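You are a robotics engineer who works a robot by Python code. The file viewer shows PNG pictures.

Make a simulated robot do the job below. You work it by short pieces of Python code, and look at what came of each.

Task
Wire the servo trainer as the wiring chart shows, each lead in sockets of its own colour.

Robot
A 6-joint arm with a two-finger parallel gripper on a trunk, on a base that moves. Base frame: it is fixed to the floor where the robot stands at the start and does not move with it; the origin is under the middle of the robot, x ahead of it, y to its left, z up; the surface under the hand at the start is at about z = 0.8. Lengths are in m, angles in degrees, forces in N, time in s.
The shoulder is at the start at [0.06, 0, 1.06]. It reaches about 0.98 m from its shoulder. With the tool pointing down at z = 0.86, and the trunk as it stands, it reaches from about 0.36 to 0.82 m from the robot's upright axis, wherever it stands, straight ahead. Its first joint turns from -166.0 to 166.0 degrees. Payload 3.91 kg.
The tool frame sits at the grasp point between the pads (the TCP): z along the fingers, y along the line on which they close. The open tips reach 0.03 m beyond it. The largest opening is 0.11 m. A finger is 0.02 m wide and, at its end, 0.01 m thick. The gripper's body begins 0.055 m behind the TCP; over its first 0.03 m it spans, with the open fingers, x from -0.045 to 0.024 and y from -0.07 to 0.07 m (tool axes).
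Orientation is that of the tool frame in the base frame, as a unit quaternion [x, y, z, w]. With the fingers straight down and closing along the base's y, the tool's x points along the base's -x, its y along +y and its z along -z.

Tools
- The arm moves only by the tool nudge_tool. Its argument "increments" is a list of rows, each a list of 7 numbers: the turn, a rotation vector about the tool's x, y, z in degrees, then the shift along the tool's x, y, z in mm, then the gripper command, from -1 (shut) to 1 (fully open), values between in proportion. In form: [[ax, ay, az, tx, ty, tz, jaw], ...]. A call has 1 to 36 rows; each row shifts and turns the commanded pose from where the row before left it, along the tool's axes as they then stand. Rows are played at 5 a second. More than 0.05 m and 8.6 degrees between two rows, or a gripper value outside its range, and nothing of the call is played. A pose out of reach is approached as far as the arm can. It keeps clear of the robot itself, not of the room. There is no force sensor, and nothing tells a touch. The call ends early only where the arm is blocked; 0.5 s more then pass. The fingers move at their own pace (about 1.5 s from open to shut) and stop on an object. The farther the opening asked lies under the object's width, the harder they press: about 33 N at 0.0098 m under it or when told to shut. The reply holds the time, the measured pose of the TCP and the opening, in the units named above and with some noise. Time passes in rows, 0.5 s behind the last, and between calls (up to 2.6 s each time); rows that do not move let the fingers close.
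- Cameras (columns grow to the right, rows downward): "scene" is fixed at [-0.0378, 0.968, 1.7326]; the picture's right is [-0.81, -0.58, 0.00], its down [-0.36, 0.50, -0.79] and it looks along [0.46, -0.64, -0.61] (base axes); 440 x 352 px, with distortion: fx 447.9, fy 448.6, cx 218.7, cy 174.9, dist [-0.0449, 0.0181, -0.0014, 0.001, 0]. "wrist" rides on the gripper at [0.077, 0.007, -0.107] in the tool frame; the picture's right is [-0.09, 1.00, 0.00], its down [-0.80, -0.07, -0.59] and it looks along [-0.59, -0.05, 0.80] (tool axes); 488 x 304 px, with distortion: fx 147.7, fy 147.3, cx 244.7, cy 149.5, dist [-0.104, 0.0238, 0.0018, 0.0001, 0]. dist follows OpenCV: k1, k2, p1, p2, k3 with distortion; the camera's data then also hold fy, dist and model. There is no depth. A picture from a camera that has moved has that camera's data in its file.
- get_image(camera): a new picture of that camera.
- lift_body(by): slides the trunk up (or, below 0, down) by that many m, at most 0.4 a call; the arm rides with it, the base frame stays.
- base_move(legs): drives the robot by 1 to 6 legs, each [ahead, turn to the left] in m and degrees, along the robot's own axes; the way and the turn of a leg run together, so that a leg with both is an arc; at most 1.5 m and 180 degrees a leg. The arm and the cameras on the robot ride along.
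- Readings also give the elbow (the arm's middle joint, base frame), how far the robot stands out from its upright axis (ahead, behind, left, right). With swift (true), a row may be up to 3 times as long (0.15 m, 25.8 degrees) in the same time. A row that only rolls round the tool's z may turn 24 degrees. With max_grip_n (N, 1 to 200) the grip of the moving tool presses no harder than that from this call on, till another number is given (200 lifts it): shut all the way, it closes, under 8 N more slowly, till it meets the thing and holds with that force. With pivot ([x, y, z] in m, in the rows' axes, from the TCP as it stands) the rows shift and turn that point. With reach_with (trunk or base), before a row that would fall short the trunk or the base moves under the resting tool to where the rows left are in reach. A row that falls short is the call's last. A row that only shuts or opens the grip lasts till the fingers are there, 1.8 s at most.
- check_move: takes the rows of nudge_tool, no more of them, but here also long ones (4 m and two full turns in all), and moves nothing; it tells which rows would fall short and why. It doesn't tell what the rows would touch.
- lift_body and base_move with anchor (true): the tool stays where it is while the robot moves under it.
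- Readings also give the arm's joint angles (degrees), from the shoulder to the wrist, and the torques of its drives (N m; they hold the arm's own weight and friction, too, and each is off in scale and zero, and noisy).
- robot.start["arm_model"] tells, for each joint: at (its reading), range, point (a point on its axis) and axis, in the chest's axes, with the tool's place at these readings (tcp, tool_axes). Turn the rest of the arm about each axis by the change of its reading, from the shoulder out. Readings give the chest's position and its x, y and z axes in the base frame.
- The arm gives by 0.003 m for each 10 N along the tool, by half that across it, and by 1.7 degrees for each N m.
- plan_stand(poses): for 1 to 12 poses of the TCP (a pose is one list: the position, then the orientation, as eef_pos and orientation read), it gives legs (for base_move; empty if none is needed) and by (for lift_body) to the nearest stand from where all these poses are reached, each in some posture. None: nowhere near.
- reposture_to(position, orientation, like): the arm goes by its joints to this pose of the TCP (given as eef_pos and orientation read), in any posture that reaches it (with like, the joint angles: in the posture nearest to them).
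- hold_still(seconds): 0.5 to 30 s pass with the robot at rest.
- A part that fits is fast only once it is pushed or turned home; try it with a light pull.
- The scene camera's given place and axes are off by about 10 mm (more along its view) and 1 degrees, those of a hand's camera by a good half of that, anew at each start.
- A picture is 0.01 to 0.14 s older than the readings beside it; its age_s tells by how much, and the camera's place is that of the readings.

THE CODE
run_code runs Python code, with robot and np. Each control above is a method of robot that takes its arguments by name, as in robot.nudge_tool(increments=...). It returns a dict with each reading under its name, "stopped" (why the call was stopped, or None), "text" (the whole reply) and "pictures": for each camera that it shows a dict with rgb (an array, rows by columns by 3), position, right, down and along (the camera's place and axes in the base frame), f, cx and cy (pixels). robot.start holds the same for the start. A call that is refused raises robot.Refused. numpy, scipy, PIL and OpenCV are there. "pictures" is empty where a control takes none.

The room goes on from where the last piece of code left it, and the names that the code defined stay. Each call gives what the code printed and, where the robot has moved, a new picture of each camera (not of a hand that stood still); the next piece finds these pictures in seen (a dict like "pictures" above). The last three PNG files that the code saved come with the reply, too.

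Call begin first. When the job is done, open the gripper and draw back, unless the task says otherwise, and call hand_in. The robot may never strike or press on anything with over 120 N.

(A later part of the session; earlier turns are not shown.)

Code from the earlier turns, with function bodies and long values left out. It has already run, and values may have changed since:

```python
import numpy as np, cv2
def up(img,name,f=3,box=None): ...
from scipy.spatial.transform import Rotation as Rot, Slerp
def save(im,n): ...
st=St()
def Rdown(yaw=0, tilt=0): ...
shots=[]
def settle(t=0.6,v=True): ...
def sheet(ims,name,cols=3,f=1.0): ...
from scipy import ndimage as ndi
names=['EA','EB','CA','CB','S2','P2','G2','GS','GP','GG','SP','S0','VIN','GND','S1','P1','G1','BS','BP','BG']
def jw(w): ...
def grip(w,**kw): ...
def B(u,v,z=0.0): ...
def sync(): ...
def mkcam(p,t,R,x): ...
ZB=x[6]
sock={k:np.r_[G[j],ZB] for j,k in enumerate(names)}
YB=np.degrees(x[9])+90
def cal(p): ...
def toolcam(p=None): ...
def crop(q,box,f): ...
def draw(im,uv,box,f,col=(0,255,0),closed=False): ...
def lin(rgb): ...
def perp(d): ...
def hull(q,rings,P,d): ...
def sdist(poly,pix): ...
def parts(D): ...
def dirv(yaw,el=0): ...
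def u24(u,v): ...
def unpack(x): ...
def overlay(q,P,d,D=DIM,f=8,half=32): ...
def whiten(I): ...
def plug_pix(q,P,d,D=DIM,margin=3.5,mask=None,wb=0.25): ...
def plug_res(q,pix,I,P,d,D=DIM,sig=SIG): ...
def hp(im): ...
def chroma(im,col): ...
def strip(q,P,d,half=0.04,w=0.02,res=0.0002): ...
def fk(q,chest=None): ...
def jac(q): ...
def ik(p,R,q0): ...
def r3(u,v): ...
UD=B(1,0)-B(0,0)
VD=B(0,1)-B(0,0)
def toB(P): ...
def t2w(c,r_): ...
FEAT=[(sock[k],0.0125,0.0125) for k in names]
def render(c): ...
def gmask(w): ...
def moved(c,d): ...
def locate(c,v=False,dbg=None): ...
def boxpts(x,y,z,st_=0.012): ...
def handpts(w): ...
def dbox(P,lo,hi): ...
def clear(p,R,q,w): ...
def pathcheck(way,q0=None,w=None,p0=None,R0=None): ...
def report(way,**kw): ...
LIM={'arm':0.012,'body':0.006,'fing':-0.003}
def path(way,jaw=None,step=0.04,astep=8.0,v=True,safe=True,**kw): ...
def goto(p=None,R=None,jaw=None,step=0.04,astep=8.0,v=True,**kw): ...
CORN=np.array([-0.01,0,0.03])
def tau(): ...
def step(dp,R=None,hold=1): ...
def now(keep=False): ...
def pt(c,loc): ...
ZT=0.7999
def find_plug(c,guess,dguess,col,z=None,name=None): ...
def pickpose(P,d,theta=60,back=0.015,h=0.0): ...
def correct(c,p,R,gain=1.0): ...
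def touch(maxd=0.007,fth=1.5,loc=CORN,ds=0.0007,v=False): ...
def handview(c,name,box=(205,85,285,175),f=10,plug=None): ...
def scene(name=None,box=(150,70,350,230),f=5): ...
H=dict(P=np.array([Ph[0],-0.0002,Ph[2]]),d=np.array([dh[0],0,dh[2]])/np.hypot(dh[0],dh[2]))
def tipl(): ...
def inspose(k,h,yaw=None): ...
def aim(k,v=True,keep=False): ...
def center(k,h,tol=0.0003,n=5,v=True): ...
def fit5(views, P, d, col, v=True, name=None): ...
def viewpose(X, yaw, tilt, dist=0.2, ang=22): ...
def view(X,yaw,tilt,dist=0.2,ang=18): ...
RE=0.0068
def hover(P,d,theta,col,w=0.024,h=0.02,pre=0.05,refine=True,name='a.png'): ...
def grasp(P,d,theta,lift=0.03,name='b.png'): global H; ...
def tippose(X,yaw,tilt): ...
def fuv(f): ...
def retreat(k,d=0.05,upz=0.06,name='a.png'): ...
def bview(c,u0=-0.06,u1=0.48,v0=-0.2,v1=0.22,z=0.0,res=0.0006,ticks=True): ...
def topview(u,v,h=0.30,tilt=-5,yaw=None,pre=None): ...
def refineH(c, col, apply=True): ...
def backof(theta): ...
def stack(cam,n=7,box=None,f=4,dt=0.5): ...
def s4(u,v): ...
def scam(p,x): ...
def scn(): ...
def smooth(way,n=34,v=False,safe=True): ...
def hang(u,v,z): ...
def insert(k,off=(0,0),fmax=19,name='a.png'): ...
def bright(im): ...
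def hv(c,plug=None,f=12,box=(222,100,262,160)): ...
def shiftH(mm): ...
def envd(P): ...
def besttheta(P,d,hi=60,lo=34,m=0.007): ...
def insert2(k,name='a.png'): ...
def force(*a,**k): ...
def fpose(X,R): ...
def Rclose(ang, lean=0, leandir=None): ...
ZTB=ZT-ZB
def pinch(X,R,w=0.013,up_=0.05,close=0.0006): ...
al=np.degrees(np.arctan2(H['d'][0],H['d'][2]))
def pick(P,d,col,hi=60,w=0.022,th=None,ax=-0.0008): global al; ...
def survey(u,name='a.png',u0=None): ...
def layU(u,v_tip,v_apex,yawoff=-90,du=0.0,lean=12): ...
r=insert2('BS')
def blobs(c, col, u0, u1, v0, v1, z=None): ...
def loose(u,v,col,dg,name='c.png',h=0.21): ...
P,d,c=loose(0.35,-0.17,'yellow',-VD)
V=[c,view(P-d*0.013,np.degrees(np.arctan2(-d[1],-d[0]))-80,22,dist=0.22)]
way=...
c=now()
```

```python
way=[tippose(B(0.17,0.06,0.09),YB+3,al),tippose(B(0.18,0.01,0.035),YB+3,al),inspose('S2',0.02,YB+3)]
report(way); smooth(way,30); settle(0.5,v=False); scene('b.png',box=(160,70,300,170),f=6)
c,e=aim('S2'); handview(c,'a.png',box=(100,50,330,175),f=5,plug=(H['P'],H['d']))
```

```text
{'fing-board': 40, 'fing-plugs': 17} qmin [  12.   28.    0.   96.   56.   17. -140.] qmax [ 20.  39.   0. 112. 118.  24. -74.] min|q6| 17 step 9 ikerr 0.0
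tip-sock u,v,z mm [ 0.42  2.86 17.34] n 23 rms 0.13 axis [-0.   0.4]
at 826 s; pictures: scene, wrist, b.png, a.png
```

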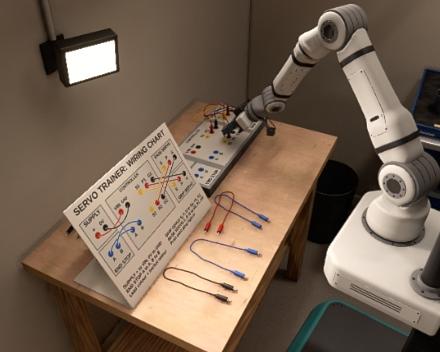

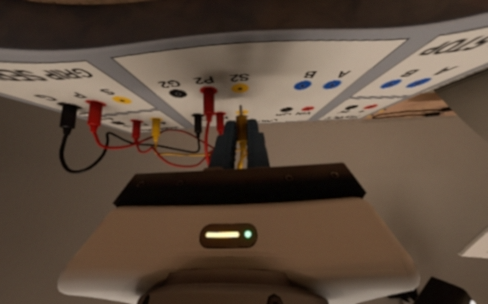

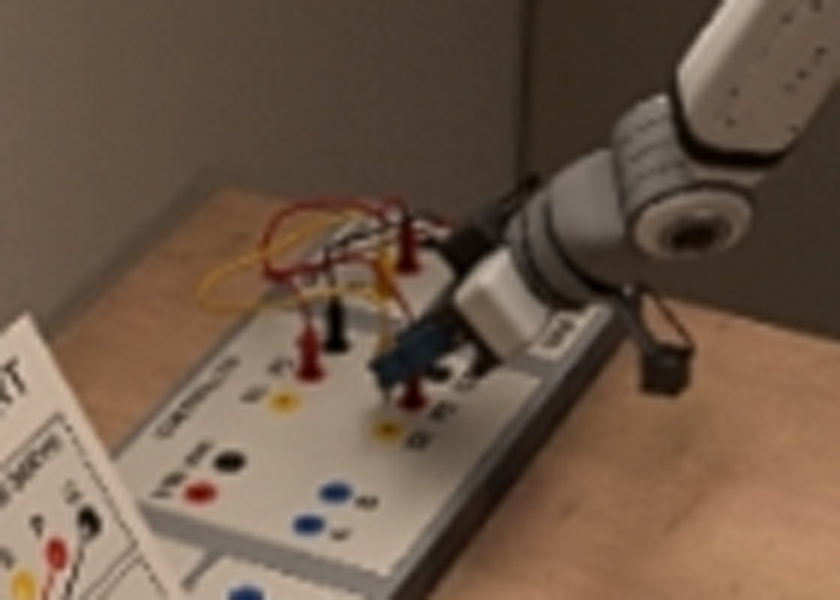

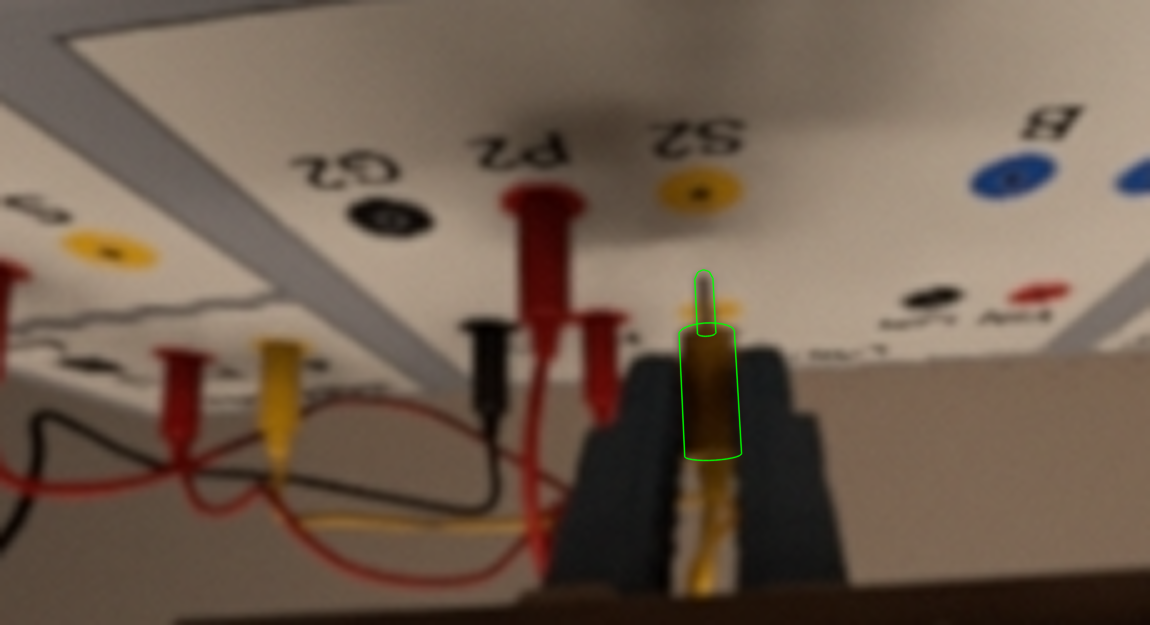

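```python
r=insert2('S2')
if r=='home':
    retreat('S2',d=0.07,upz=0.04,name=None)
    path([(B(0.25,-0.13,0.20),Rdown(YB,20))],v=False)
    c1,c2=survey(0.30,'b.png',u0=0.14)
```

```text
-0.1,-0.9,2.5:0 1.0,-0.2,1.0:0 -0.5,0.4,-0.3:-0 -0.6,0.8,-1.6:0 0.0,-0.0,-1.9:1 0.0,0.3,-2.6:0 -0.1,0.5,-3.5:-0 -0.2,0.6,-4.2:0 -0.1,0.5,-4.5:2 -0.1,0.5,-5.4:2 -0.1,0.5,-6.9:2 -0.1,0.5,-8.1:1 -0.1,0.4,-8.8:3 -0.1,0.4,-9.5:5 -0.1,0.5,-10.2:6 -0.1,0.4,-12.5:8 -0.0,0.5,-14.1:7 -0.0,0.4,-14.9:7 -0.1,0.4,-14.8:9 -0.1,0.4,-14.8:10 -0.1,0.3,-14.8:14 -0.1,0.4,-14.9:20
S2 home F [-0.9  5.4 19.7] n 17 axis [1.3 0.3] open 0.0106
eased [-1.   4.6  1.1] -14.88
tip-sock u,v,z mm [  0.52  -0.65 -15.95] n 20 rms 0.18 axis [-0.1 -0. ]
F [-0.3 -2.9  2.5]
at 854 s; pictures: scene, wrist, a.png, b.png
```

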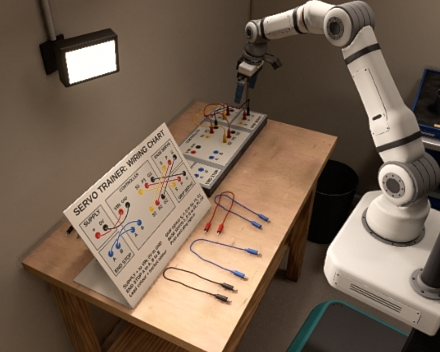

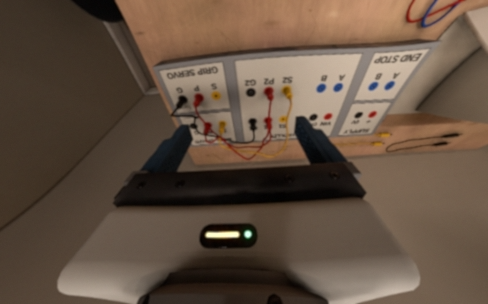

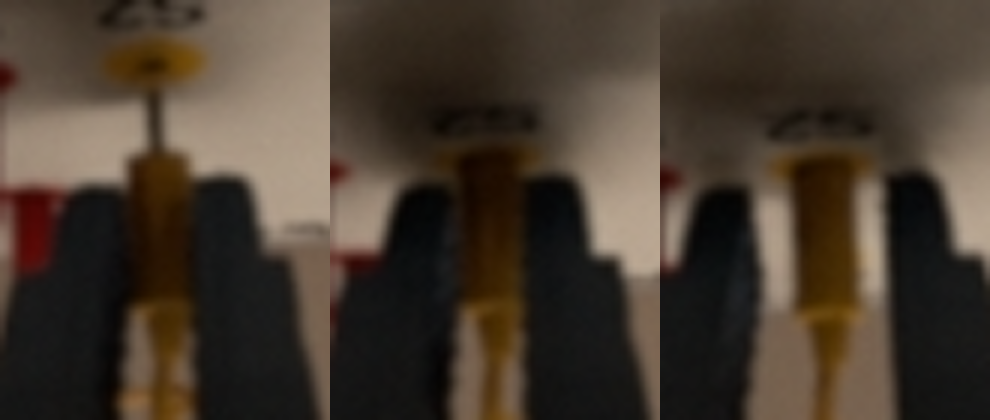

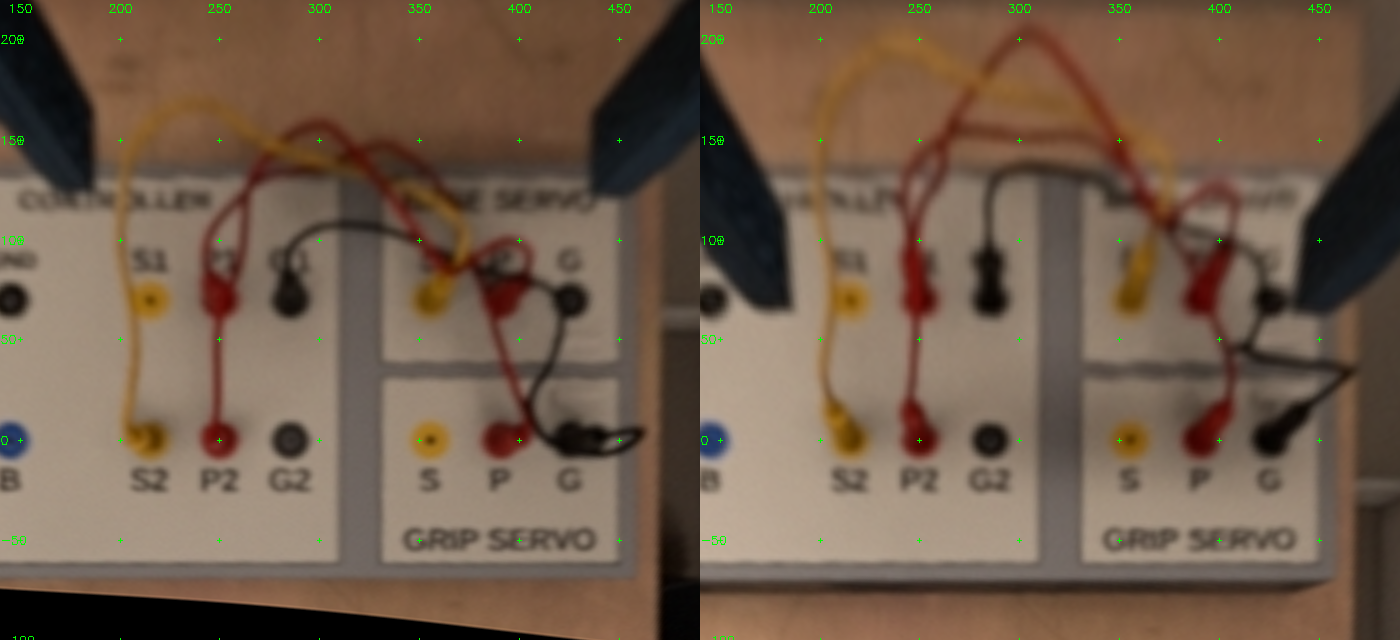

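```python
way=[(B(0.10,0.0,0.18),Rdown(YB,10)),(B(0.07,0.19,0.12),Rdown(YB,12))]
report(way,w=0.11); path(way,v=False); settle(0.6,v=False); c=locate(now(True),True)
save(bview(c,-0.45,0.15,0.09,0.29,z=ZTB+0.002,res=0.0005),'a.png')
```

```text
{} qmin [ -2.  32.   0.  26.   1.  50. -33.] qmax [22. 70.  0. 88.  6. 72. -7.] min|q6| 50 step 12 ikerr 0.0
locate: few features 2
at 858 s; pictures: scene, wrist, a.png
```

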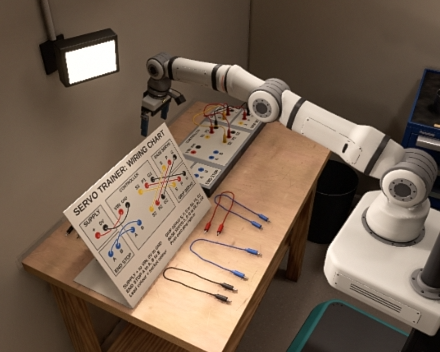

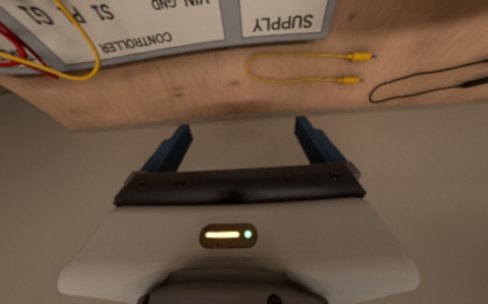

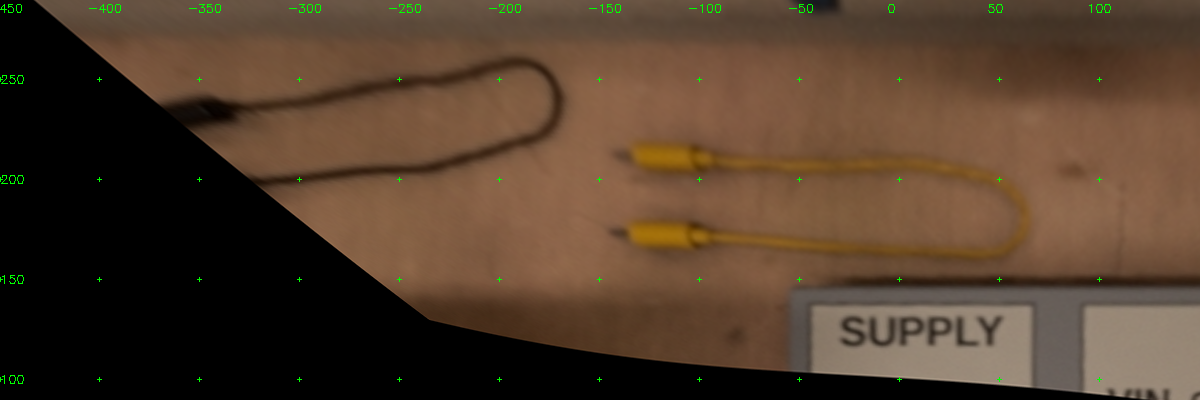

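```python
def lowcorner(R):
    cs=[np.array([x_,0,0.03]) for x_ in (-0.01,0.01)]; return min(cs,key=lambda a:R.apply(a)[2])
def pinch2(X,R,w=0.014,up_=0.06,close=0.0006,via=None):
    loc=lowcorner(R); fp=lambda h:(X+[0,0,h]-R.apply(loc),R)
    path((via or [])+[fp(up_)],jaw=jw(w),v=False); path([fp(0.02)],step=0.015,v=False); settle(0.6,v=False)
    c=now(); correct(c,*fp(0.012)); c=now(); correct(c,*fp(0.008),0.7); c=now(); im=handview(c,None,f=6)
    correct(c,*fp(0.003),1.0)
    f=touch(loc=loc,fth=2.0,ds=0.0007,maxd=0.009); c=now(); print('touch',f,toB(pt(c,loc)))
    if f is None or pt(c,loc)[2]>X[2]+0.0015: raise RuntimeError('odd touch')
    grip(close); settle(0.5,v=False); print('open',st.last['opening']); return im
Rg=Rdown(YB,12); X=B(0.062,0.177,ZTB)
report([(X-Rg.apply(lowcorner(Rg)),Rg)],w=0.014)
grip(0.014)
a=pinch2(X,Rg)
goto(st.p+[0,0,0.03],step=0.01,v=False); c=now(); print(st.last['opening']); save(np.hstack([a,handview(c,None,box=(205,85,385,175),f=6)]),'a.png')
```

```text
{'fing-table': -1, 'fing-board': 29} qmin [-3. 69.  0. 24.  1. 56. -7.] qmax [-2. 73.  0. 39.  1. 73. -6.] min|q6| 56 step 6 ikerr 0.0001
touch [-0.46967054 -0.04879305  2.35184134] [ 0.0634425   0.17642973 -0.03986102]
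open 0.002
0.002
at 870 s; pictures: scene, wrist, a.png
```

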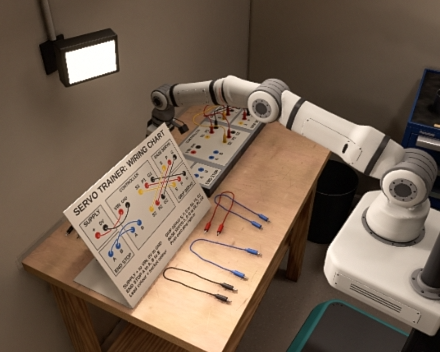

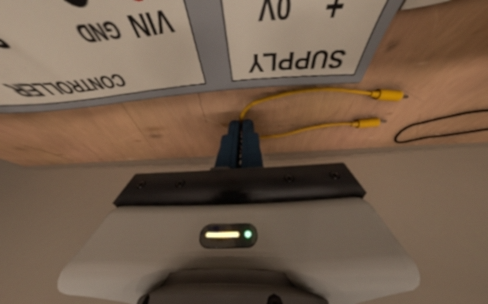

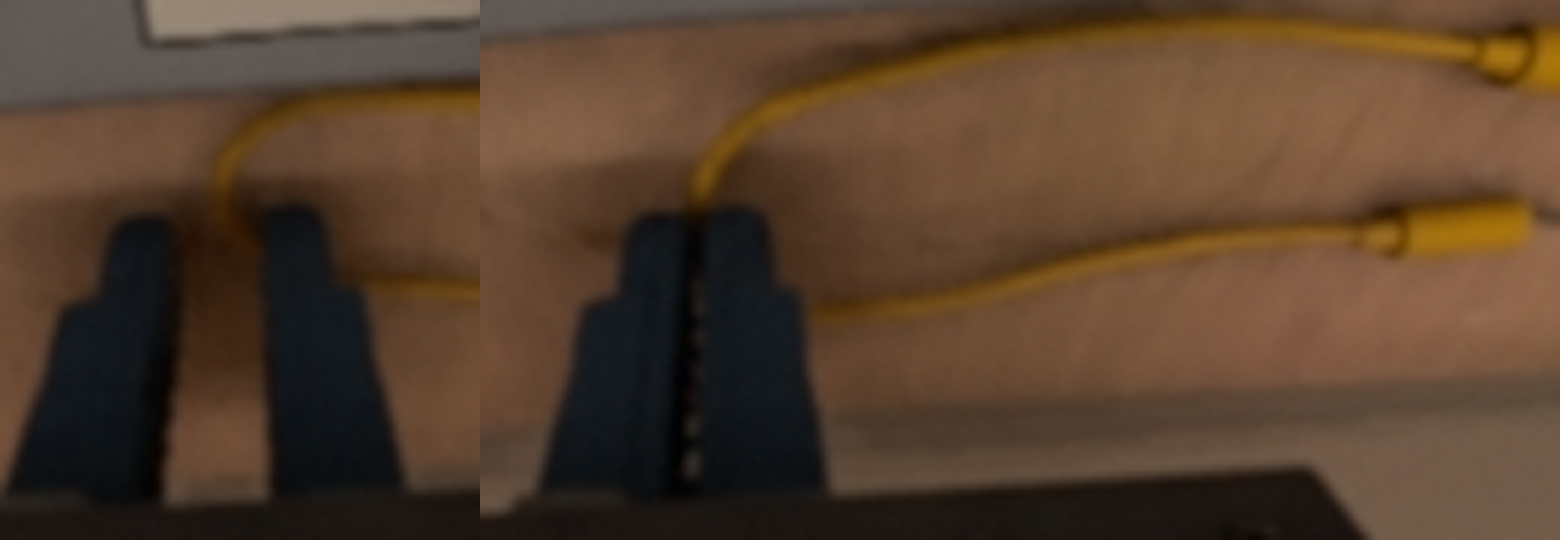

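```python
way=[fpose(B(0.05,0.19,ZTB+0.10),Rdown(YB,15)),fpose(B(0.04,0.195,ZTB+0.175),Rdown(YB,20)),fpose(B(0.08,0.195,ZTB+0.192),Rdown(YB,22)),fpose(B(0.06,0.19,ZTB+0.205),Rdown(YB,24))]
report(way); smooth(way,36); settle(1,v=False); a=scene(box=(110,30,300,200),f=3.8)
way=[fpose(B(0.06,0.19,ZTB+0.29),Rdown(YB,28))]
report(way); smooth(way,16); settle(3,v=False); b_=scene(box=(110,30,300,200),f=3.8); sheet([a,b_],'a.png',2); print(st.last['opening'])
```

```text
{'fing-board': 37} qmin [-4. 52.  0. 39.  2. 52. -9.] qmax [-1. 71.  0. 52.  3. 58. -5.] min|q6| 52 step 3 ikerr 0.0
{} qmin [-3. 47.  0. 49.  3. 52. -8.] qmax [-3. 53.  0. 52.  4. 56. -7.] min|q6| 52 step 2 ikerr 0.0
0.0019
at 884 s; pictures: scene, wrist, a.png
```

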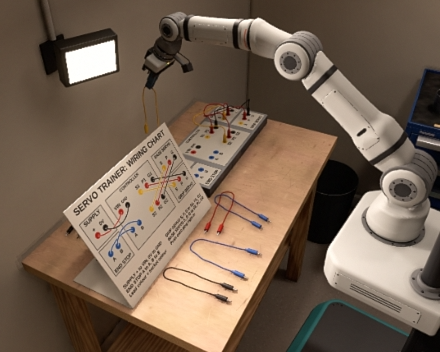

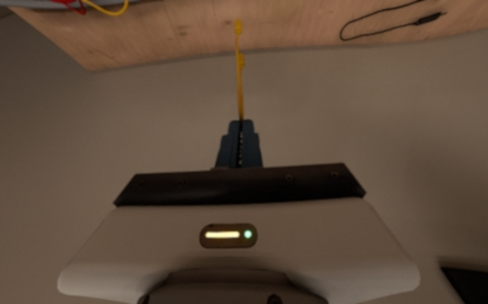

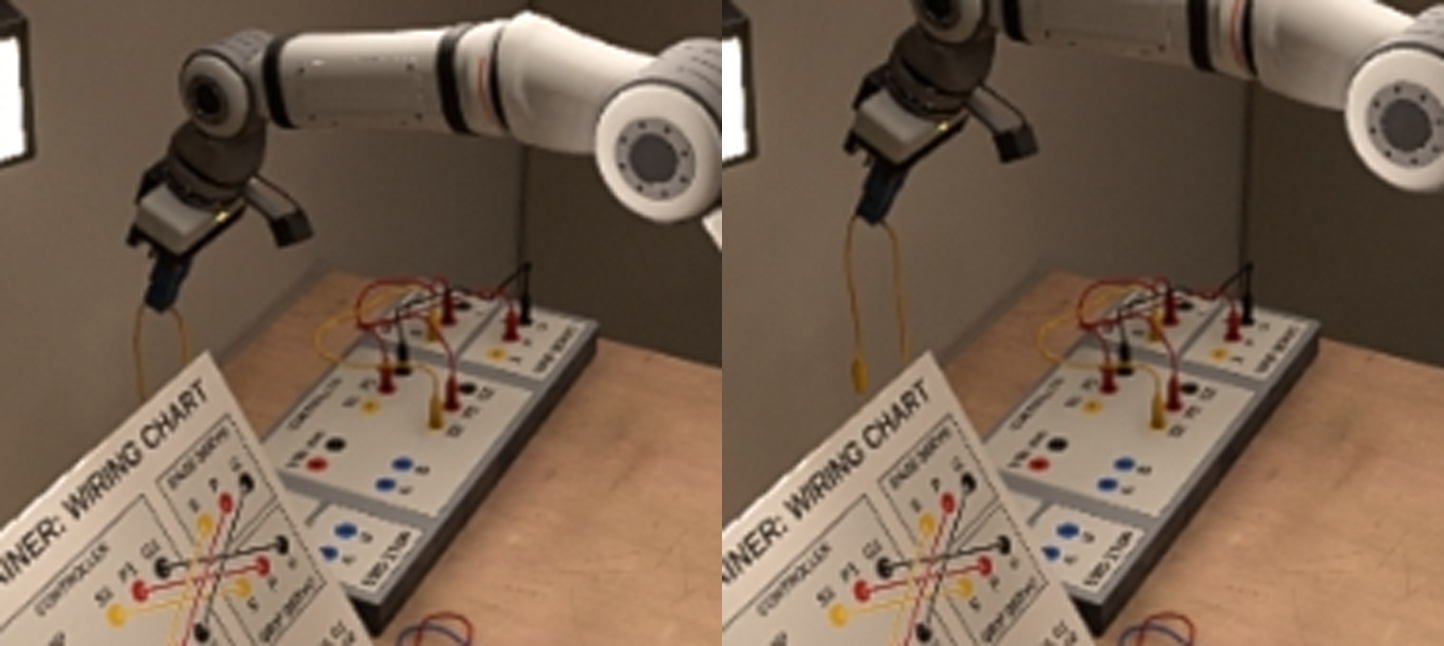

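```python
way=[fpose(B(0.08,-0.02,ZTB+0.29),Rdown(YB-10,10)),fpose(B(0.12,-0.17,ZTB+0.285),Rdown(YB-50,0)),fpose(B(0.16,-0.30,ZTB+0.255),Rclose(-90))]
report(way); smooth(way,36); settle(3,v=False)
layU(0.16,-0.30,-0.122,lean=0)
path([(B(0.16,-0.22,0.12),Rdown(YB,0))],v=False); grip(0.11)
c=topview(0.16,-0.27,0.25,0); cY=c
save(bview(c,0.0,0.35,-0.35,-0.08,z=ZTB+0.005,res=0.0006),'a.png')
# options for reaching the black bend
def Rlean(closing,zdir):
    z=np.array(zdir,float); z/=np.linalg.norm(z); y=np.array(closing,float); y-=z*(y@z); y/=np.linalg.norm(y); return Rot.from_matrix(np.array([np.cross(y,z),y,z]).T)
def lean(au,av): 
    z=np.tan(np.radians(au))*UD+np.tan(np.radians(av))*VD-[0,0,1.]; return z
Xb=B(-0.195,0.218,ZTB)
for au,av in [(-30,10),(-40,10),(-40,20),(-45,15),(-50,15),(-50,25),(-55,20)]:
    R=Rlean(VD,lean(au,av)); p=Xb+[0,0,0.003]-R.apply(lowcorner(R)); q,e=ik(p,R,[-5,65,0,40,40,60,40]); cl=clear(p,R,q,0.014)
    print(au,av,round(e,4),np.round(q),{k:round(float(v)*1000) for k,v in cl.items() if v<0.05})
```

```text
{} qmin [-3. -2.  0. 48. -1. 55. -7.] qmax [ 21.  48.   0. 125.   3.  64.  60.] min|q6| 55 step 6 ikerr 0.0
{'fing-table': 7, 'fing-board': 36} qmin [ 11.   3.   0. 107.   0.  32.  61.] qmax [ 20.  41.   0. 130.   0.  48.  70.] min|q6| 32 step 3 ikerr 0.0001
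locate: few features 1
-30 10 0.0222 [-14.  81.   0.  25.  31.  64.  86.] {'arm-chart': -44, 'fing-table': 0, 'body-wall': 4, 'fing-wall': 32}
-40 10 0.0283 [-11.  87.   0.  17.  41.  69.  83.] {'arm-chart': -16, 'body-table': 40, 'fing-table': 1, 'body-wall': 2, 'fing-wall': 31}
-40 20 0.0 [-12.  84.   0.  25.  45.  58.  79.] {'arm-chart': -20, 'body-chart': 44, 'body-table': 34, 'fing-table': -1, 'body-wall': 15, 'fing-wall': 34}
-45 15 0.0161 [-10.  87.   0.  19.  48.  66.  79.] {'arm-chart': -5, 'body-table': 32, 'fing-table': 0, 'body-wall': 7, 'fing-wall': 33}
-50 15 0.0241 [-9. 91.  0. 14. 52. 70. 79.] {'arm-chart': 7, 'body-chart': 48, 'body-table': 25, 'fing-table': 1, 'body-board': 47, 'body-wall': 5, 'fing-wall': 32}
-50 25 0.0 [-10.  85.   0.  27.  58.  59.  71.] {'arm-chart': 2, 'body-chart': 38, 'body-table': 21, 'fing-table': -1, 'body-board': 49, 'body-wall': 17, 'fing-wall': 34}
-55 20 0.0183 [-9. 92.  0. 14. 58. 69. 77.] {'arm-chart': 16, 'body-chart': 42, 'body-table': 17, 'fing-table': 0, 'arm-board': 47, 'body-board': 42, 'body-wall': 9, 'fing-wall': 33}
at 915 s; pictures: scene, wrist, a.png
```

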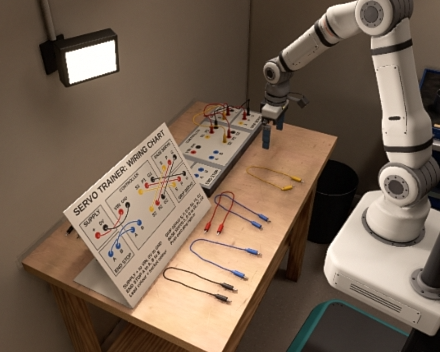

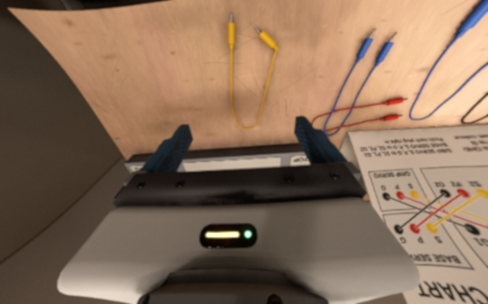

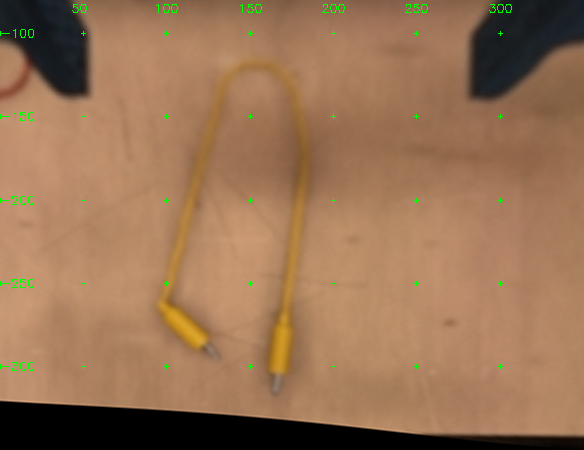

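```python
import copy
last0=st.last
def withchest(dz=0,fw=0,rt=0,yaw=0):
    l=dict(last0); R=Rot.from_euler('z',yaw,degrees=True); l['chest position']=list(np.array(last0['chest position'])+[0,0,dz]+fw*VD+rt*UD); l['chest axes']=R.as_matrix().T.tolist(); st.last=l
Xb=B(-0.180,0.236,ZTB)
res_=[]
for cfg in [(0,0,0,0),(-0.1,0,0,0),(-0.05,0.05,0,8.7),(0,0.05,0.15,8.7)]:
    withchest(*cfg); out=[]
    for au in (-45,-50,-55,-60):
        for av in (20,28,36,44):
            z=lean(au,av); hz=np.cross([0,0,1.],z); R=Rlean(hz if hz@VD>0 else -hz,z); p=Xb+[0,0,0.001]-R.apply(lowcorner(R)); q,e=ik(p,R,[-5,65,0,40,40,60,40]); cl=clear(p,R,q,0.0)
            m=min(v for k,v in cl.items() if k!='fing-table')
            if e<3e-4 and q[3]>22: out.append((round(m*1000),au,av,np.round(q).tolist(),{k:round(float(v)*1000) for k,v in cl.items() if v<0.035}))
    print(cfg)
    for o_ in sorted(out,key=lambda a:-a[0])[:3]: print('   ',o_)
st.last=last0
```

```text
(0, 0, 0, 0)
    (13, -55, 44, [-9.0, 80.0, 0.0, 42.0, 77.0, 47.0, 72.0], {'arm-chart': 14, 'body-chart': 32, 'body-table': 13, 'fing-table': 0, 'arm-board': 28, 'body-board': 22, 'body-wall': 14, 'fing-wall': 18})
    (7, -60, 44, [-8.0, 85.0, 0.0, 34.0, 76.0, 54.0, 73.0], {'arm-chart': 26, 'body-table': 7, 'fing-table': 0, 'arm-board': 16, 'body-board': 14, 'body-wall': 9, 'fing-wall': 19})
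    (6, -50, 36, [-9.0, 82.0, 0.0, 35.0, 65.0, 50.0, 83.0], {'arm-chart': 9, 'body-table': 22, 'fing-table': 0, 'body-wall': 6, 'fing-wall': 17})
(-0.1, 0, 0, 0)
    (13, -55, 44, [-9.0, 69.0, 0.0, 48.0, 73.0, 49.0, 78.0], {'arm-chart': 14, 'body-chart': 32, 'body-table': 13, 'fing-table': 0, 'arm-board': 28, 'body-board': 22, 'body-wall': 14, 'fing-wall': 18})
    (7, -60, 44, [-8.0, 73.0, 0.0, 42.0, 74.0, 55.0, 77.0], {'arm-chart': 26, 'body-table': 7, 'fing-table': 0, 'arm-board': 16, 'body-board': 14, 'body-wall': 9, 'fing-wall': 19})
    (6, -50, 36, [-9.0, 71.0, 0.0, 41.0, 61.0, 52.0, 88.0], {'arm-chart': 9, 'body-table': 22, 'fing-table': 0, 'body-wall': 6, 'fing-wall': 17})
(-0.05, 0.05, 0, 8.7)
    (13, -55, 44, [1.0, 65.0, 0.0, 66.0, 85.0, 46.0, 60.0], {'arm-chart': 13, 'body-chart': 32, 'body-table': 13, 'fing-table': 0, 'arm-board': 30, 'body-board': 22, 'body-wall': 14, 'fing-wall': 18})
    (7, -60, 44, [2.0, 68.0, 0.0, 62.0, 84.0, 53.0, 59.0], {'arm-chart': 25, 'body-table': 7, 'fing-table': 0, 'arm-board': 18, 'body-board': 14, 'body-wall': 9, 'fing-wall': 19})
    (6, -50, 36, [0.0, 66.0, 0.0, 62.0, 73.0, 47.0, 70.0], {'arm-chart': 7, 'body-table': 22, 'fing-table': 0, 'body-wall': 6, 'fing-wall': 17})
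(0, 0.05, 0.15, 8.7)
    (16, -50, 44, [-13.0, 71.0, 0.0, 61.0, 94.0, 31.0, 63.0], {'arm-chart': 16, 'body-chart': 30, 'body-table': 18, 'fing-table': 0, 'body-board': 32, 'body-wall': 19, 'fing-wall': 17})
    (13, -55, 44, [-12.0, 73.0, 0.0, 58.0, 93.0, 37.0, 61.0], {'arm-chart': 31, 'body-chart': 32, 'body-table': 13, 'fing-table': 0, 'arm-board': 30, 'body-board': 22, 'body-wall': 14, 'fing-wall': 18})
    (10, -45, 36, [-13.0, 72.0, 0.0, 56.0, 74.0, 32.0, 80.0], {'arm-chart': 12, 'body-table': 27, 'fing-table': 0, 'body-wall': 10, 'fing-wall': 17})
at 915 s; pictures: none, as the robot has not moved
```

```python
def Rhook(au,av):
    z=lean(au,av); hz=np.cross([0,0,1.],z); R=Rlean(hz,z)
    return R if R.as_matrix()[2,0]>0 else Rlean(-hz,z)
Rh=Rhook(-56,43); print(Rh.as_matrix()[:,0],lowcorner(Rh))
def cpose(X,R): return np.array(X)-R.apply(CORN),R
grip(0.0)
way=[(B(0.10,0.0,0.16),Rdown(YB+15,15))]
way+=[(B(0.05,0.12,0.13),Rdown(YB-60,-5))]
way+=[cpose(B(-0.03,0.20,ZTB+0.11),Rhook(-35,30)),cpose(B(-0.12,0.22,ZTB+0.05),Rh)]
q_=report(way,w=0.0)
report([cpose(B(-0.187,0.237,ZTB+0.015),Rh),cpose(B(-0.187,0.237,ZTB),Rh)],w=0,q0=q_,p0=way[-1][0],R0=way[-1][1])
print(np.round(q_))
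```

```text
[0.19722342 0.45491743 0.86841986] [-0.01  0.    0.03]
{'body-board': 29, 'body-wall': 28, 'fing-wall': 34} qmin [ -4.  19.   0.  36.   0.  42. -35.] qmax [ 14.  73.   0. 118.  75.  82.  94.] min|q6| 42 step 8 ikerr 0.0
{'arm-chart': 11, 'body-chart': 35, 'body-table': 11, 'fing-table': -1, 'arm-board': 26, 'body-board': 24, 'body-wall': 11, 'fing-wall': 17} qmin [-9. 73.  0. 39. 75. 49. 70.] qmax [-4. 82.  0. 50. 76. 53. 74.] min|q6| 49 step 3 ikerr 0.0
[-4. 73.  0. 50. 75. 53. 70.]
at 917 s; pictures: scene, wrist
```

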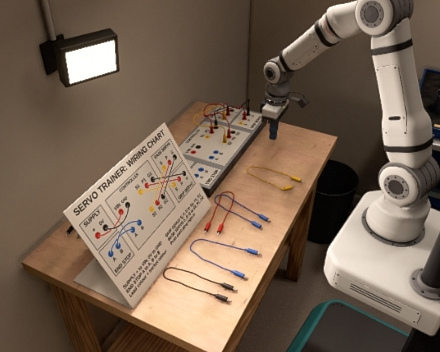

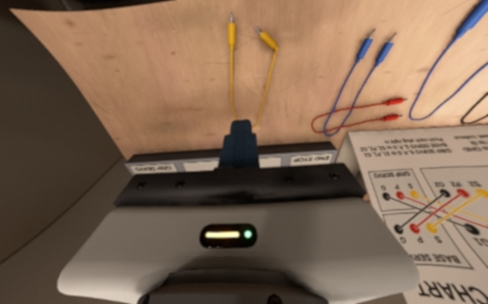

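```python
path(way,step=0.025,astep=6); settle(0.6,v=False); c=now(True)
save(bview(c,-0.40,-0.08,0.14,0.30,z=ZTB+0.002,res=0.0003),'a.png'); print(toB(pt(c,CORN)))
```

```text
t 925.6 pos [0.8618 0.2111 0.8739] err mm [ 6.5 -0.   0.4] rot err [ 0.15  0.13 -0.25] open 0.0001 q [-3.8, 74.1, 0.0, 46.9, 74.4, 53.2, 71.7] stopped None
[-0.11897408  0.22647798  0.00904874]
at 926 s; pictures: scene, wrist, a.png
```

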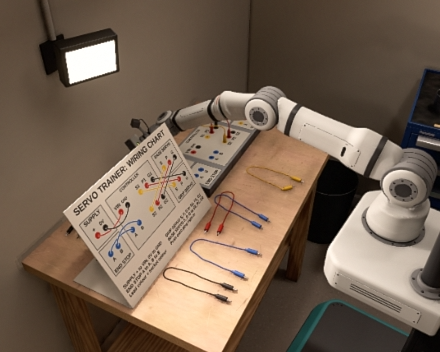

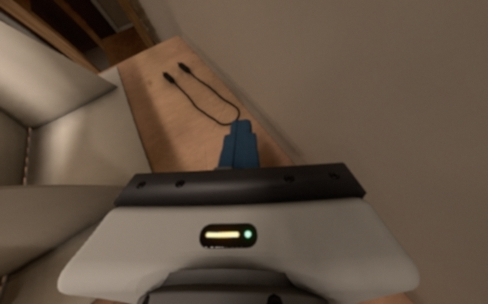

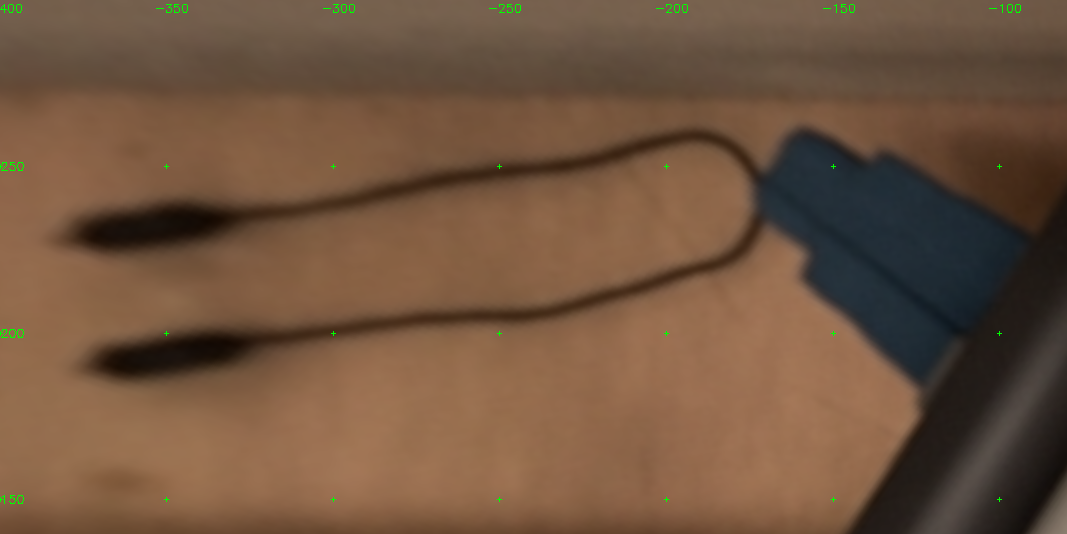

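```python
def resync():
    c=now(); st.p,st.R=c['T'].copy(),c['TR']; return c
resync(); t0=tau()
LIM['arm']=0.009
for X in (B(-0.155,0.23,ZTB+0.03),B(-0.175,0.235,ZTB+0.018),B(-0.187,0.237,ZTB+0.012)):
    goto(*cpose(X,Rh),step=0.008,v=False); settle(0.5,v=False); c=now(); print(np.round(toB(pt(c,CORN)),4),np.round(tau()-t0,2))
    if abs(tau()[0]-t0[0])>2.5: raise RuntimeError('side contact?')
correct(c,*cpose(B(-0.187,0.237,ZTB+0.003),Rh)); f=touch(fth=2.0); c=now(); print(f,toB(pt(c,CORN))); a=c['rgb'].copy()
tb=tau()
def dragto(X,R,ds=0.015):
    X0=pt(now(),CORN); R0=st.R; n=int(np.ceil(np.linalg.norm((X-X0)[:2])/ds)); sl=Slerp([0,1],Rot.concatenate([R0,R])); Xc=st.p+st.R.apply(CORN); off=Xc-X0; off[:2]=0; out=[]
    for i in range(1,n+1):
        Xi=X0+(X-X0)*i/n; Xi[2]=X0[2]; Ri=sl(i/n); p=Xi+off-Ri.apply(CORN)
        step(p-st.p,Ri,hold=0); c=now(); h=pt(c,CORN)[2]-ZT; out.append(round(h*1000,1))
        off[2]+= -0.0008 if h>0.0007 else (0.0003 if h<0.0 else 0)
    print('heights',out,'cmd off',round(off[2]*1000,1))
dragto(B(-0.13,0.212,ZTB),Rh,0.01); c=now(); sheet([a[40:190,120:340],c['rgb'][40:190,120:340]],'a.png',2,3.2)
```

```text
[-0.1551  0.2295 -0.0118] [ 0.19  0.07  0.04 -0.02  0.01 -0.05]
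[-0.1754  0.2344 -0.0246] [-0.01 -0.43  0.02  0.06  0.   -0.1 ]
[-0.1864  0.2356 -0.0303] [-0.03 -0.09  0.   -0.02  0.01 -0.05]
[-0.05179512  0.37968369  2.28716027] [-0.18755521  0.23722565 -0.03975542]
heights [np.float64(-0.0), np.float64(0.1), np.float64(0.1), np.float64(-1.2), np.float64(-0.5), np.float64(0.5), np.float64(-0.4)] cmd off 1.0
at 939 s; pictures: scene, wrist, a.png
```

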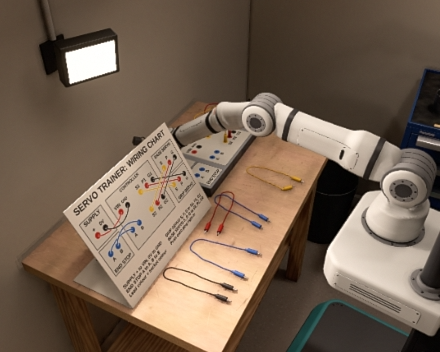

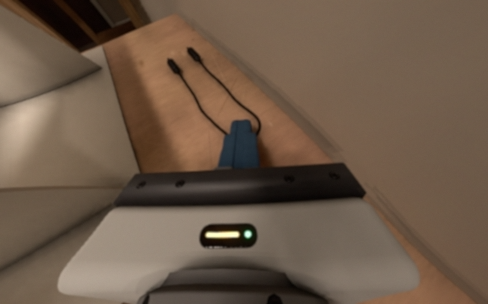

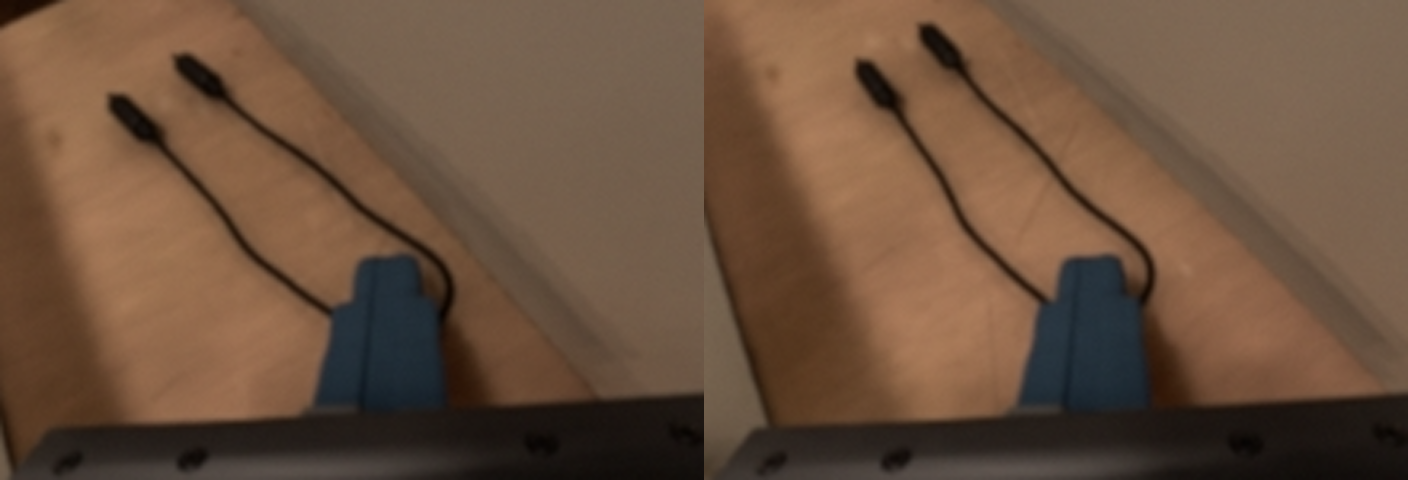

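```python
segs=[(B(-0.118,0.211,ZTB),Rhook(-47,30)),(B(-0.08,0.205,ZTB),Rhook(-36,24)),(B(-0.04,0.20,ZTB),Rhook(-27,20)),(B(0.035,0.195,ZTB),Rhook(-22,17))]
p0,R0,q0=st.p,st.R,st.last['joint angles']
for X,R in segs:
    q0=report([cpose(X,R)],p0=p0,R0=R0,q0=q0,w=0); p0,R0=cpose(X,R)
```

```text
{'body-chart': 26, 'body-table': 19, 'fing-table': -1, 'body-board': -1, 'body-wall': 25} qmin [-5. 76.  0. 42. 61. 50. 64.] qmax [-4. 78.  0. 51. 80. 54. 78.] min|q6| 50 step 10 ikerr 0.0
{'body-table': 34, 'fing-table': -1, 'body-board': 1, 'fing-board': 33, 'body-wall': 26} qmin [-5. 75.  0. 42. 48. 52. 78.] qmax [-4. 78.  0. 43. 61. 54. 90.] min|q6| 52 step 7 ikerr 0.0
{'fing-table': -1, 'body-board': 7, 'fing-board': 31, 'body-wall': 28} qmin [-4. 74.  0. 42. 36. 52. 90.] qmax [ -3.  75.   0.  43.  48.  52. 101.] min|q6| 52 step 6 ikerr 0.0
{'fing-table': -1, 'body-board': 15, 'fing-board': 30, 'body-wall': 27} qmin [ -3.  74.   0.  35.  28.  52. 101.] qmax [  1.  77.   0.  42.  36.  59. 104.] min|q6| 52 step 2 ikerr 0.0
at 939 s; pictures: none, as the robot has not moved
```

```python
print({k:round(float(v)*1000) for k,v in clear(st.p,st.R,st.last['joint angles'],0).items() if v<0.04})
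segs=[(B(-0.135,0.214,ZTB),Rhook(-49,29)),(B(-0.13,0.214,ZTB),Rhook(-38,20)),(B(-0.09,0.208,ZTB),Rhook(-28,18)),(B(-0.04,0.20,ZTB),Rhook(-20,17)),(B(0.035,0.195,ZTB),Rhook(-18,17))]
p0,R0,q0=st.p,st.R,st.last['joint angles']
for X,R in segs:
    q0=report([cpose(X,R)],p0=p0,R0=R0,q0=q0,w=0); p0,R0=cpose(X,R)
```

```text
{'body-chart': 20, 'body-table': 13, 'fing-table': 1, 'arm-board': 27, 'body-board': -5, 'body-wall': 36}
{'body-chart': 28, 'body-table': 18, 'fing-table': -1, 'body-board': 2, 'body-wall': 20, 'fing-wall': 40} qmin [-5. 76.  0. 38. 61. 50. 64.] qmax [-5. 80.  0. 51. 80. 57. 79.] min|q6| 50 step 10 ikerr 0.0
{'arm-chart': 29, 'body-table': 33, 'fing-table': -1, 'body-board': 18, 'body-wall': 12, 'fing-wall': 39} qmin [-7. 80.  0. 29. 44. 57. 79.] qmax [-5. 82.  0. 38. 61. 59. 93.] min|q6| 57 step 8 ikerr 0.0
{'arm-chart': 32, 'fing-table': -1, 'body-board': 15, 'body-wall': 15} qmin [-7. 78.  0. 29. 34. 56. 93.] qmax [ -7.  82.   0.  34.  44.  59. 103.] min|q6| 56 step 5 ikerr 0.0
{'fing-table': -1, 'body-board': 16, 'fing-board': 35, 'body-wall': 18} qmin [ -7.  75.   0.  34.  25.  54. 103.] qmax [ -5.  78.   0.  39.  34.  56. 113.] min|q6| 54 step 4 ikerr 0.0
{'fing-table': -1, 'body-board': 22, 'fing-board': 31, 'body-wall': 19} qmin [ -5.  75.   0.  37.  24.  54. 113.] qmax [  0.  75.   0.  39.  25.  56. 113.] min|q6| 54 step 1 ikerr 0.0
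at 939 s; pictures: none, as the robot has not moved
```

```python
print('torque change since the touch',np.round(tau()-tb,2))
def dragto(X,R,ds=0.012):
    X0=pt(now(),CORN); R0=st.R; n=int(np.ceil(max(np.linalg.norm((X-X0)[:2])/ds,np.degrees((R0.inv()*R).magnitude())/3))); sl=Slerp([0,1],Rot.concatenate([R0,R])); Xc=st.p+st.R.apply(CORN); off=Xc-X0; off[:2]=0; out=[]
    for i in range(1,n+1):
        Xi=X0+(X-X0)*i/n; Xi[2]=X0[2]; Ri=sl(i/n); p=Xi+off-Ri.apply(CORN)
        step(p-st.p,Ri,hold=0); c=now(); h=pt(c,CORN)[2]-ZT; out.append(round(float(h)*1000,1))
        off[2]+= -0.0007 if h>0.0007 else (0.0003 if h<-0.0001 else 0)
    print('heights',out,'cmd off',round(off[2]*1000,1),np.round(tau(),1))
ims=[]
for X,R in segs:
    dragto(X,R); ims.append(now()['rgb'][0:190,100:380])
sheet(ims,'a.png',3,1.7)
```

```text
torque change since the touch [13.51  1.95  1.27 -1.47 -0.77 -0.18]
heights [-0.5, 0.3, -0.8, 0.2] cmd off 2.5 [ -1.2 -26.1  -8.6   0.9   0.    0. ]
heights [-0.3, -0.1, -0.3, -0.1] cmd off 2.8 [ -1.3 -27.   -9.6   0.9  -0.2   0. ]
heights [0.7, 0.1, 0.2, 0.3] cmd off 2.3 [  0.1 -25.   -8.3   0.   -0.5   0.1]
heights [0.7, -0.3, 0.3, 1.0, 0.7] cmd off 0.9 [ -1.2 -26.6  -9.    0.4  -0.4   0.1]
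heights [-0.6, 0.9, -0.0, 0.3, 0.6, 0.3, 0.3] cmd off 0.7 [ -0.9 -25.7  -9.2   0.5  -0.3   0. ]
at 954 s; pictures: scene, wrist, a.png
```

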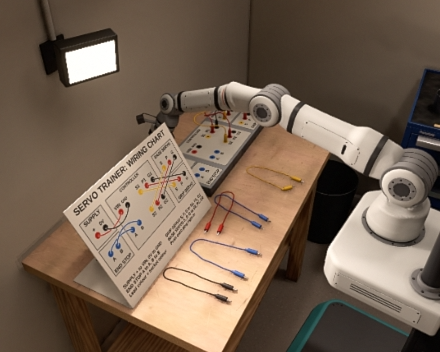

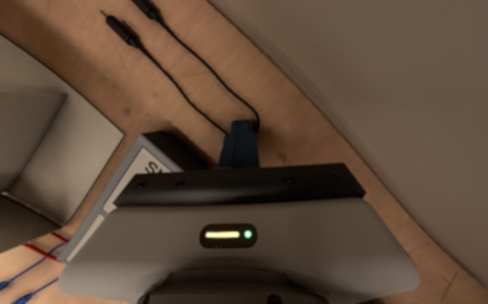

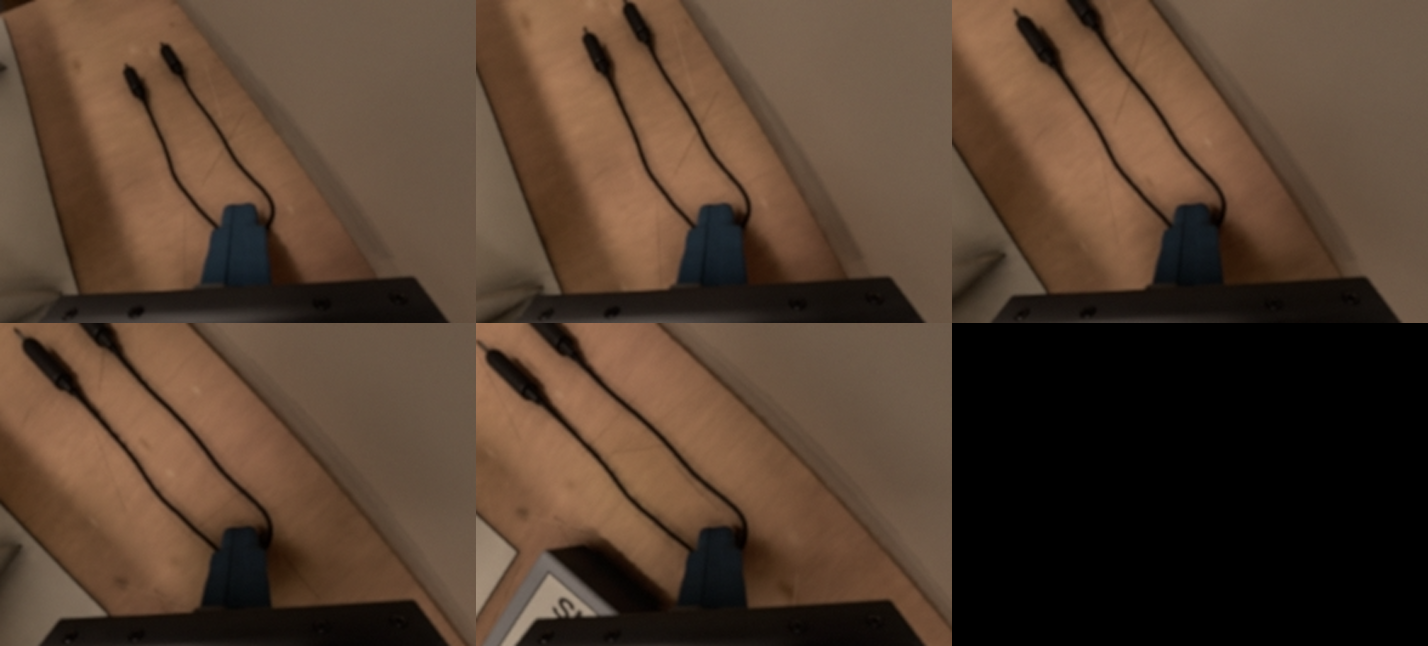

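```python
LIM['arm']=0.012
goto(st.p+[0,0,0.06],step=0.015,v=False)
path([(B(0.05,0.16,0.12),Rdown(YB,10))],v=False); grip(0.11)
path([(B(0.05,0.185,0.12),Rdown(YB,12))],v=False); settle(0.6,v=False); cB=now(True)
save(bview(cB,-0.25,0.15,0.09,0.29,z=ZTB+0.002,res=0.0004),'a.png')
for u,v in ((0.06,0.0),(0.12,-0.04),(0.3,-0.04)):
    c=topview(u,v,0.28,0); print(c['n'],np.round(c['d'][:3]*1000,2),np.round(np.degrees(c['d'][3:]),2),round(c['rms'],2))
```

```text
34 [0.75 3.01 0.16] [-0.02  0.03 -0.18] 0.08
40 [1.18 3.4  1.03] [-0.01  0.   -0.14] 0.09
41 [ 0.45  3.49 -0.02] [-0.03  0.04 -0.23] 0.09
at 968 s; pictures: scene, wrist, a.png
```

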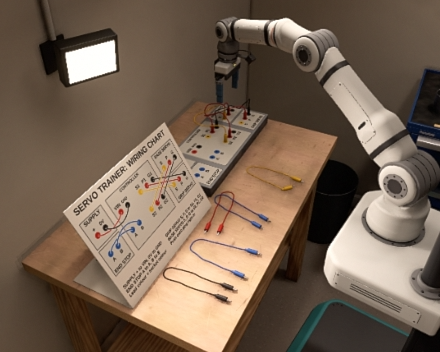

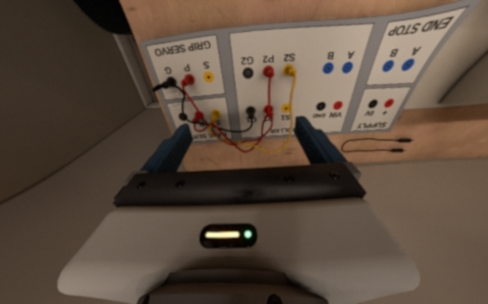

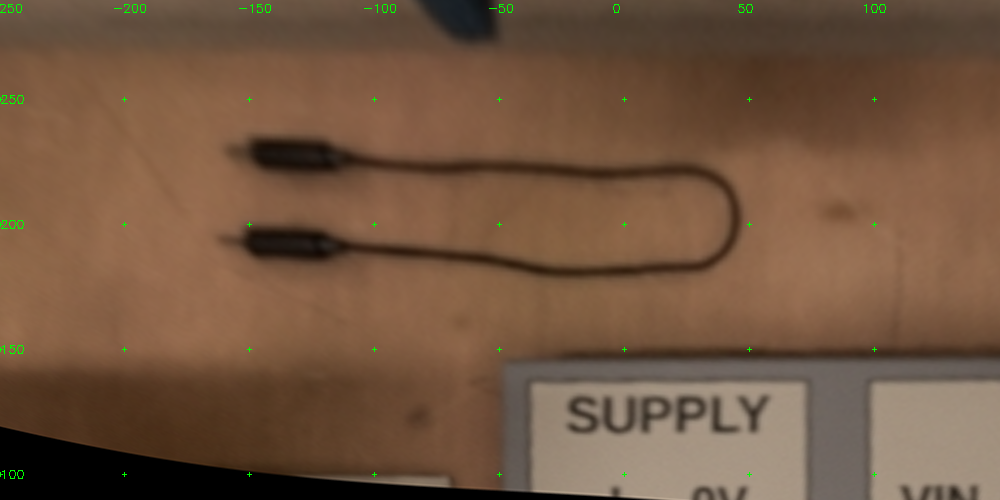

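```python
def rereg(qs):
    global sock,YB,UD,VD,FEAT
    for it in range(3):
        A0=[];A1=[]
        for q in qs:
            c0=cal(q); c1=locate(c0)
            if c1['n']<10: continue
            Pk=np.array([sock[k] for k in names]); Pk=Pk[np.linalg.norm(Pk-c0['position'],axis=1)<0.36]
            A0.append(Pk); A1.append(c0['TR'].apply(c1['TR'].inv().apply(Pk-c1['T']))+c0['T'])
        A0=np.vstack(A0)[:,:2]; A1=np.vstack(A1)[:,:2]; m0,m1=A0.mean(0),A1.mean(0); a,b=A0-m0,A1-m1
        an=np.arctan2((a[:,0]*b[:,1]-a[:,1]*b[:,0]).sum(),(a*b).sum()); Rz=Rot.from_euler('z',an)
        tf=lambda P:Rz.apply(P-np.r_[m0,0])+np.r_[m1,0]
        sock={k:tf(v) for k,v in sock.items()}; FEAT=[(tf(P),h1,h2) for P,h1,h2 in FEAT]; YB+=np.degrees(an); UD=B(1,0)-B(0,0); VD=B(0,1)-B(0,0)
        print('shift',np.round((m1-m0)*1000,2),'turn',round(np.degrees(an),3))
sock_start={k:v.copy() for k,v in sock.items()}
topview(0.2,-0.06,0.26,5); topview(0.38,-0.08,0.26,5)
rereg(shots[-5:])
print(sock['EA']-sock_start['EA'],sock['GG']-sock_start['GG'],YB)
for q in shots[-5:]: locate(cal(q),True)
```

```text
shift [-0.87 -3.2 ] turn 0.117
shift [ 0.01 -0.02] turn 0.006
shift [-0.  0.] turn 0.001
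[-1.32035796e-03 -3.35440682e-03 -2.22044605e-16] [-4.11057888e-04 -3.21375390e-03 -2.22044605e-16] 8.85499607823121
locate n 34 d [-0.39 -0.12  0.1 ] [-0.03  0.06 -0.06] rms 0.07
locate n 40 d [0.16 0.17 1.  ] [-0.02  0.02 -0.02] rms 0.09
locate n 41 d [-0.22  0.34  0.01] [-0.04  0.05 -0.1 ] rms 0.09
locate n 42 d [ 0.32 -0.31 -0.18] [-0.07 -0.05 -0.01] rms 0.07
locate n 29 d [ 0.2   0.52 -0.47] [-0.01 -0.01 -0.04] rms 0.06
at 972 s; pictures: scene, wrist
```

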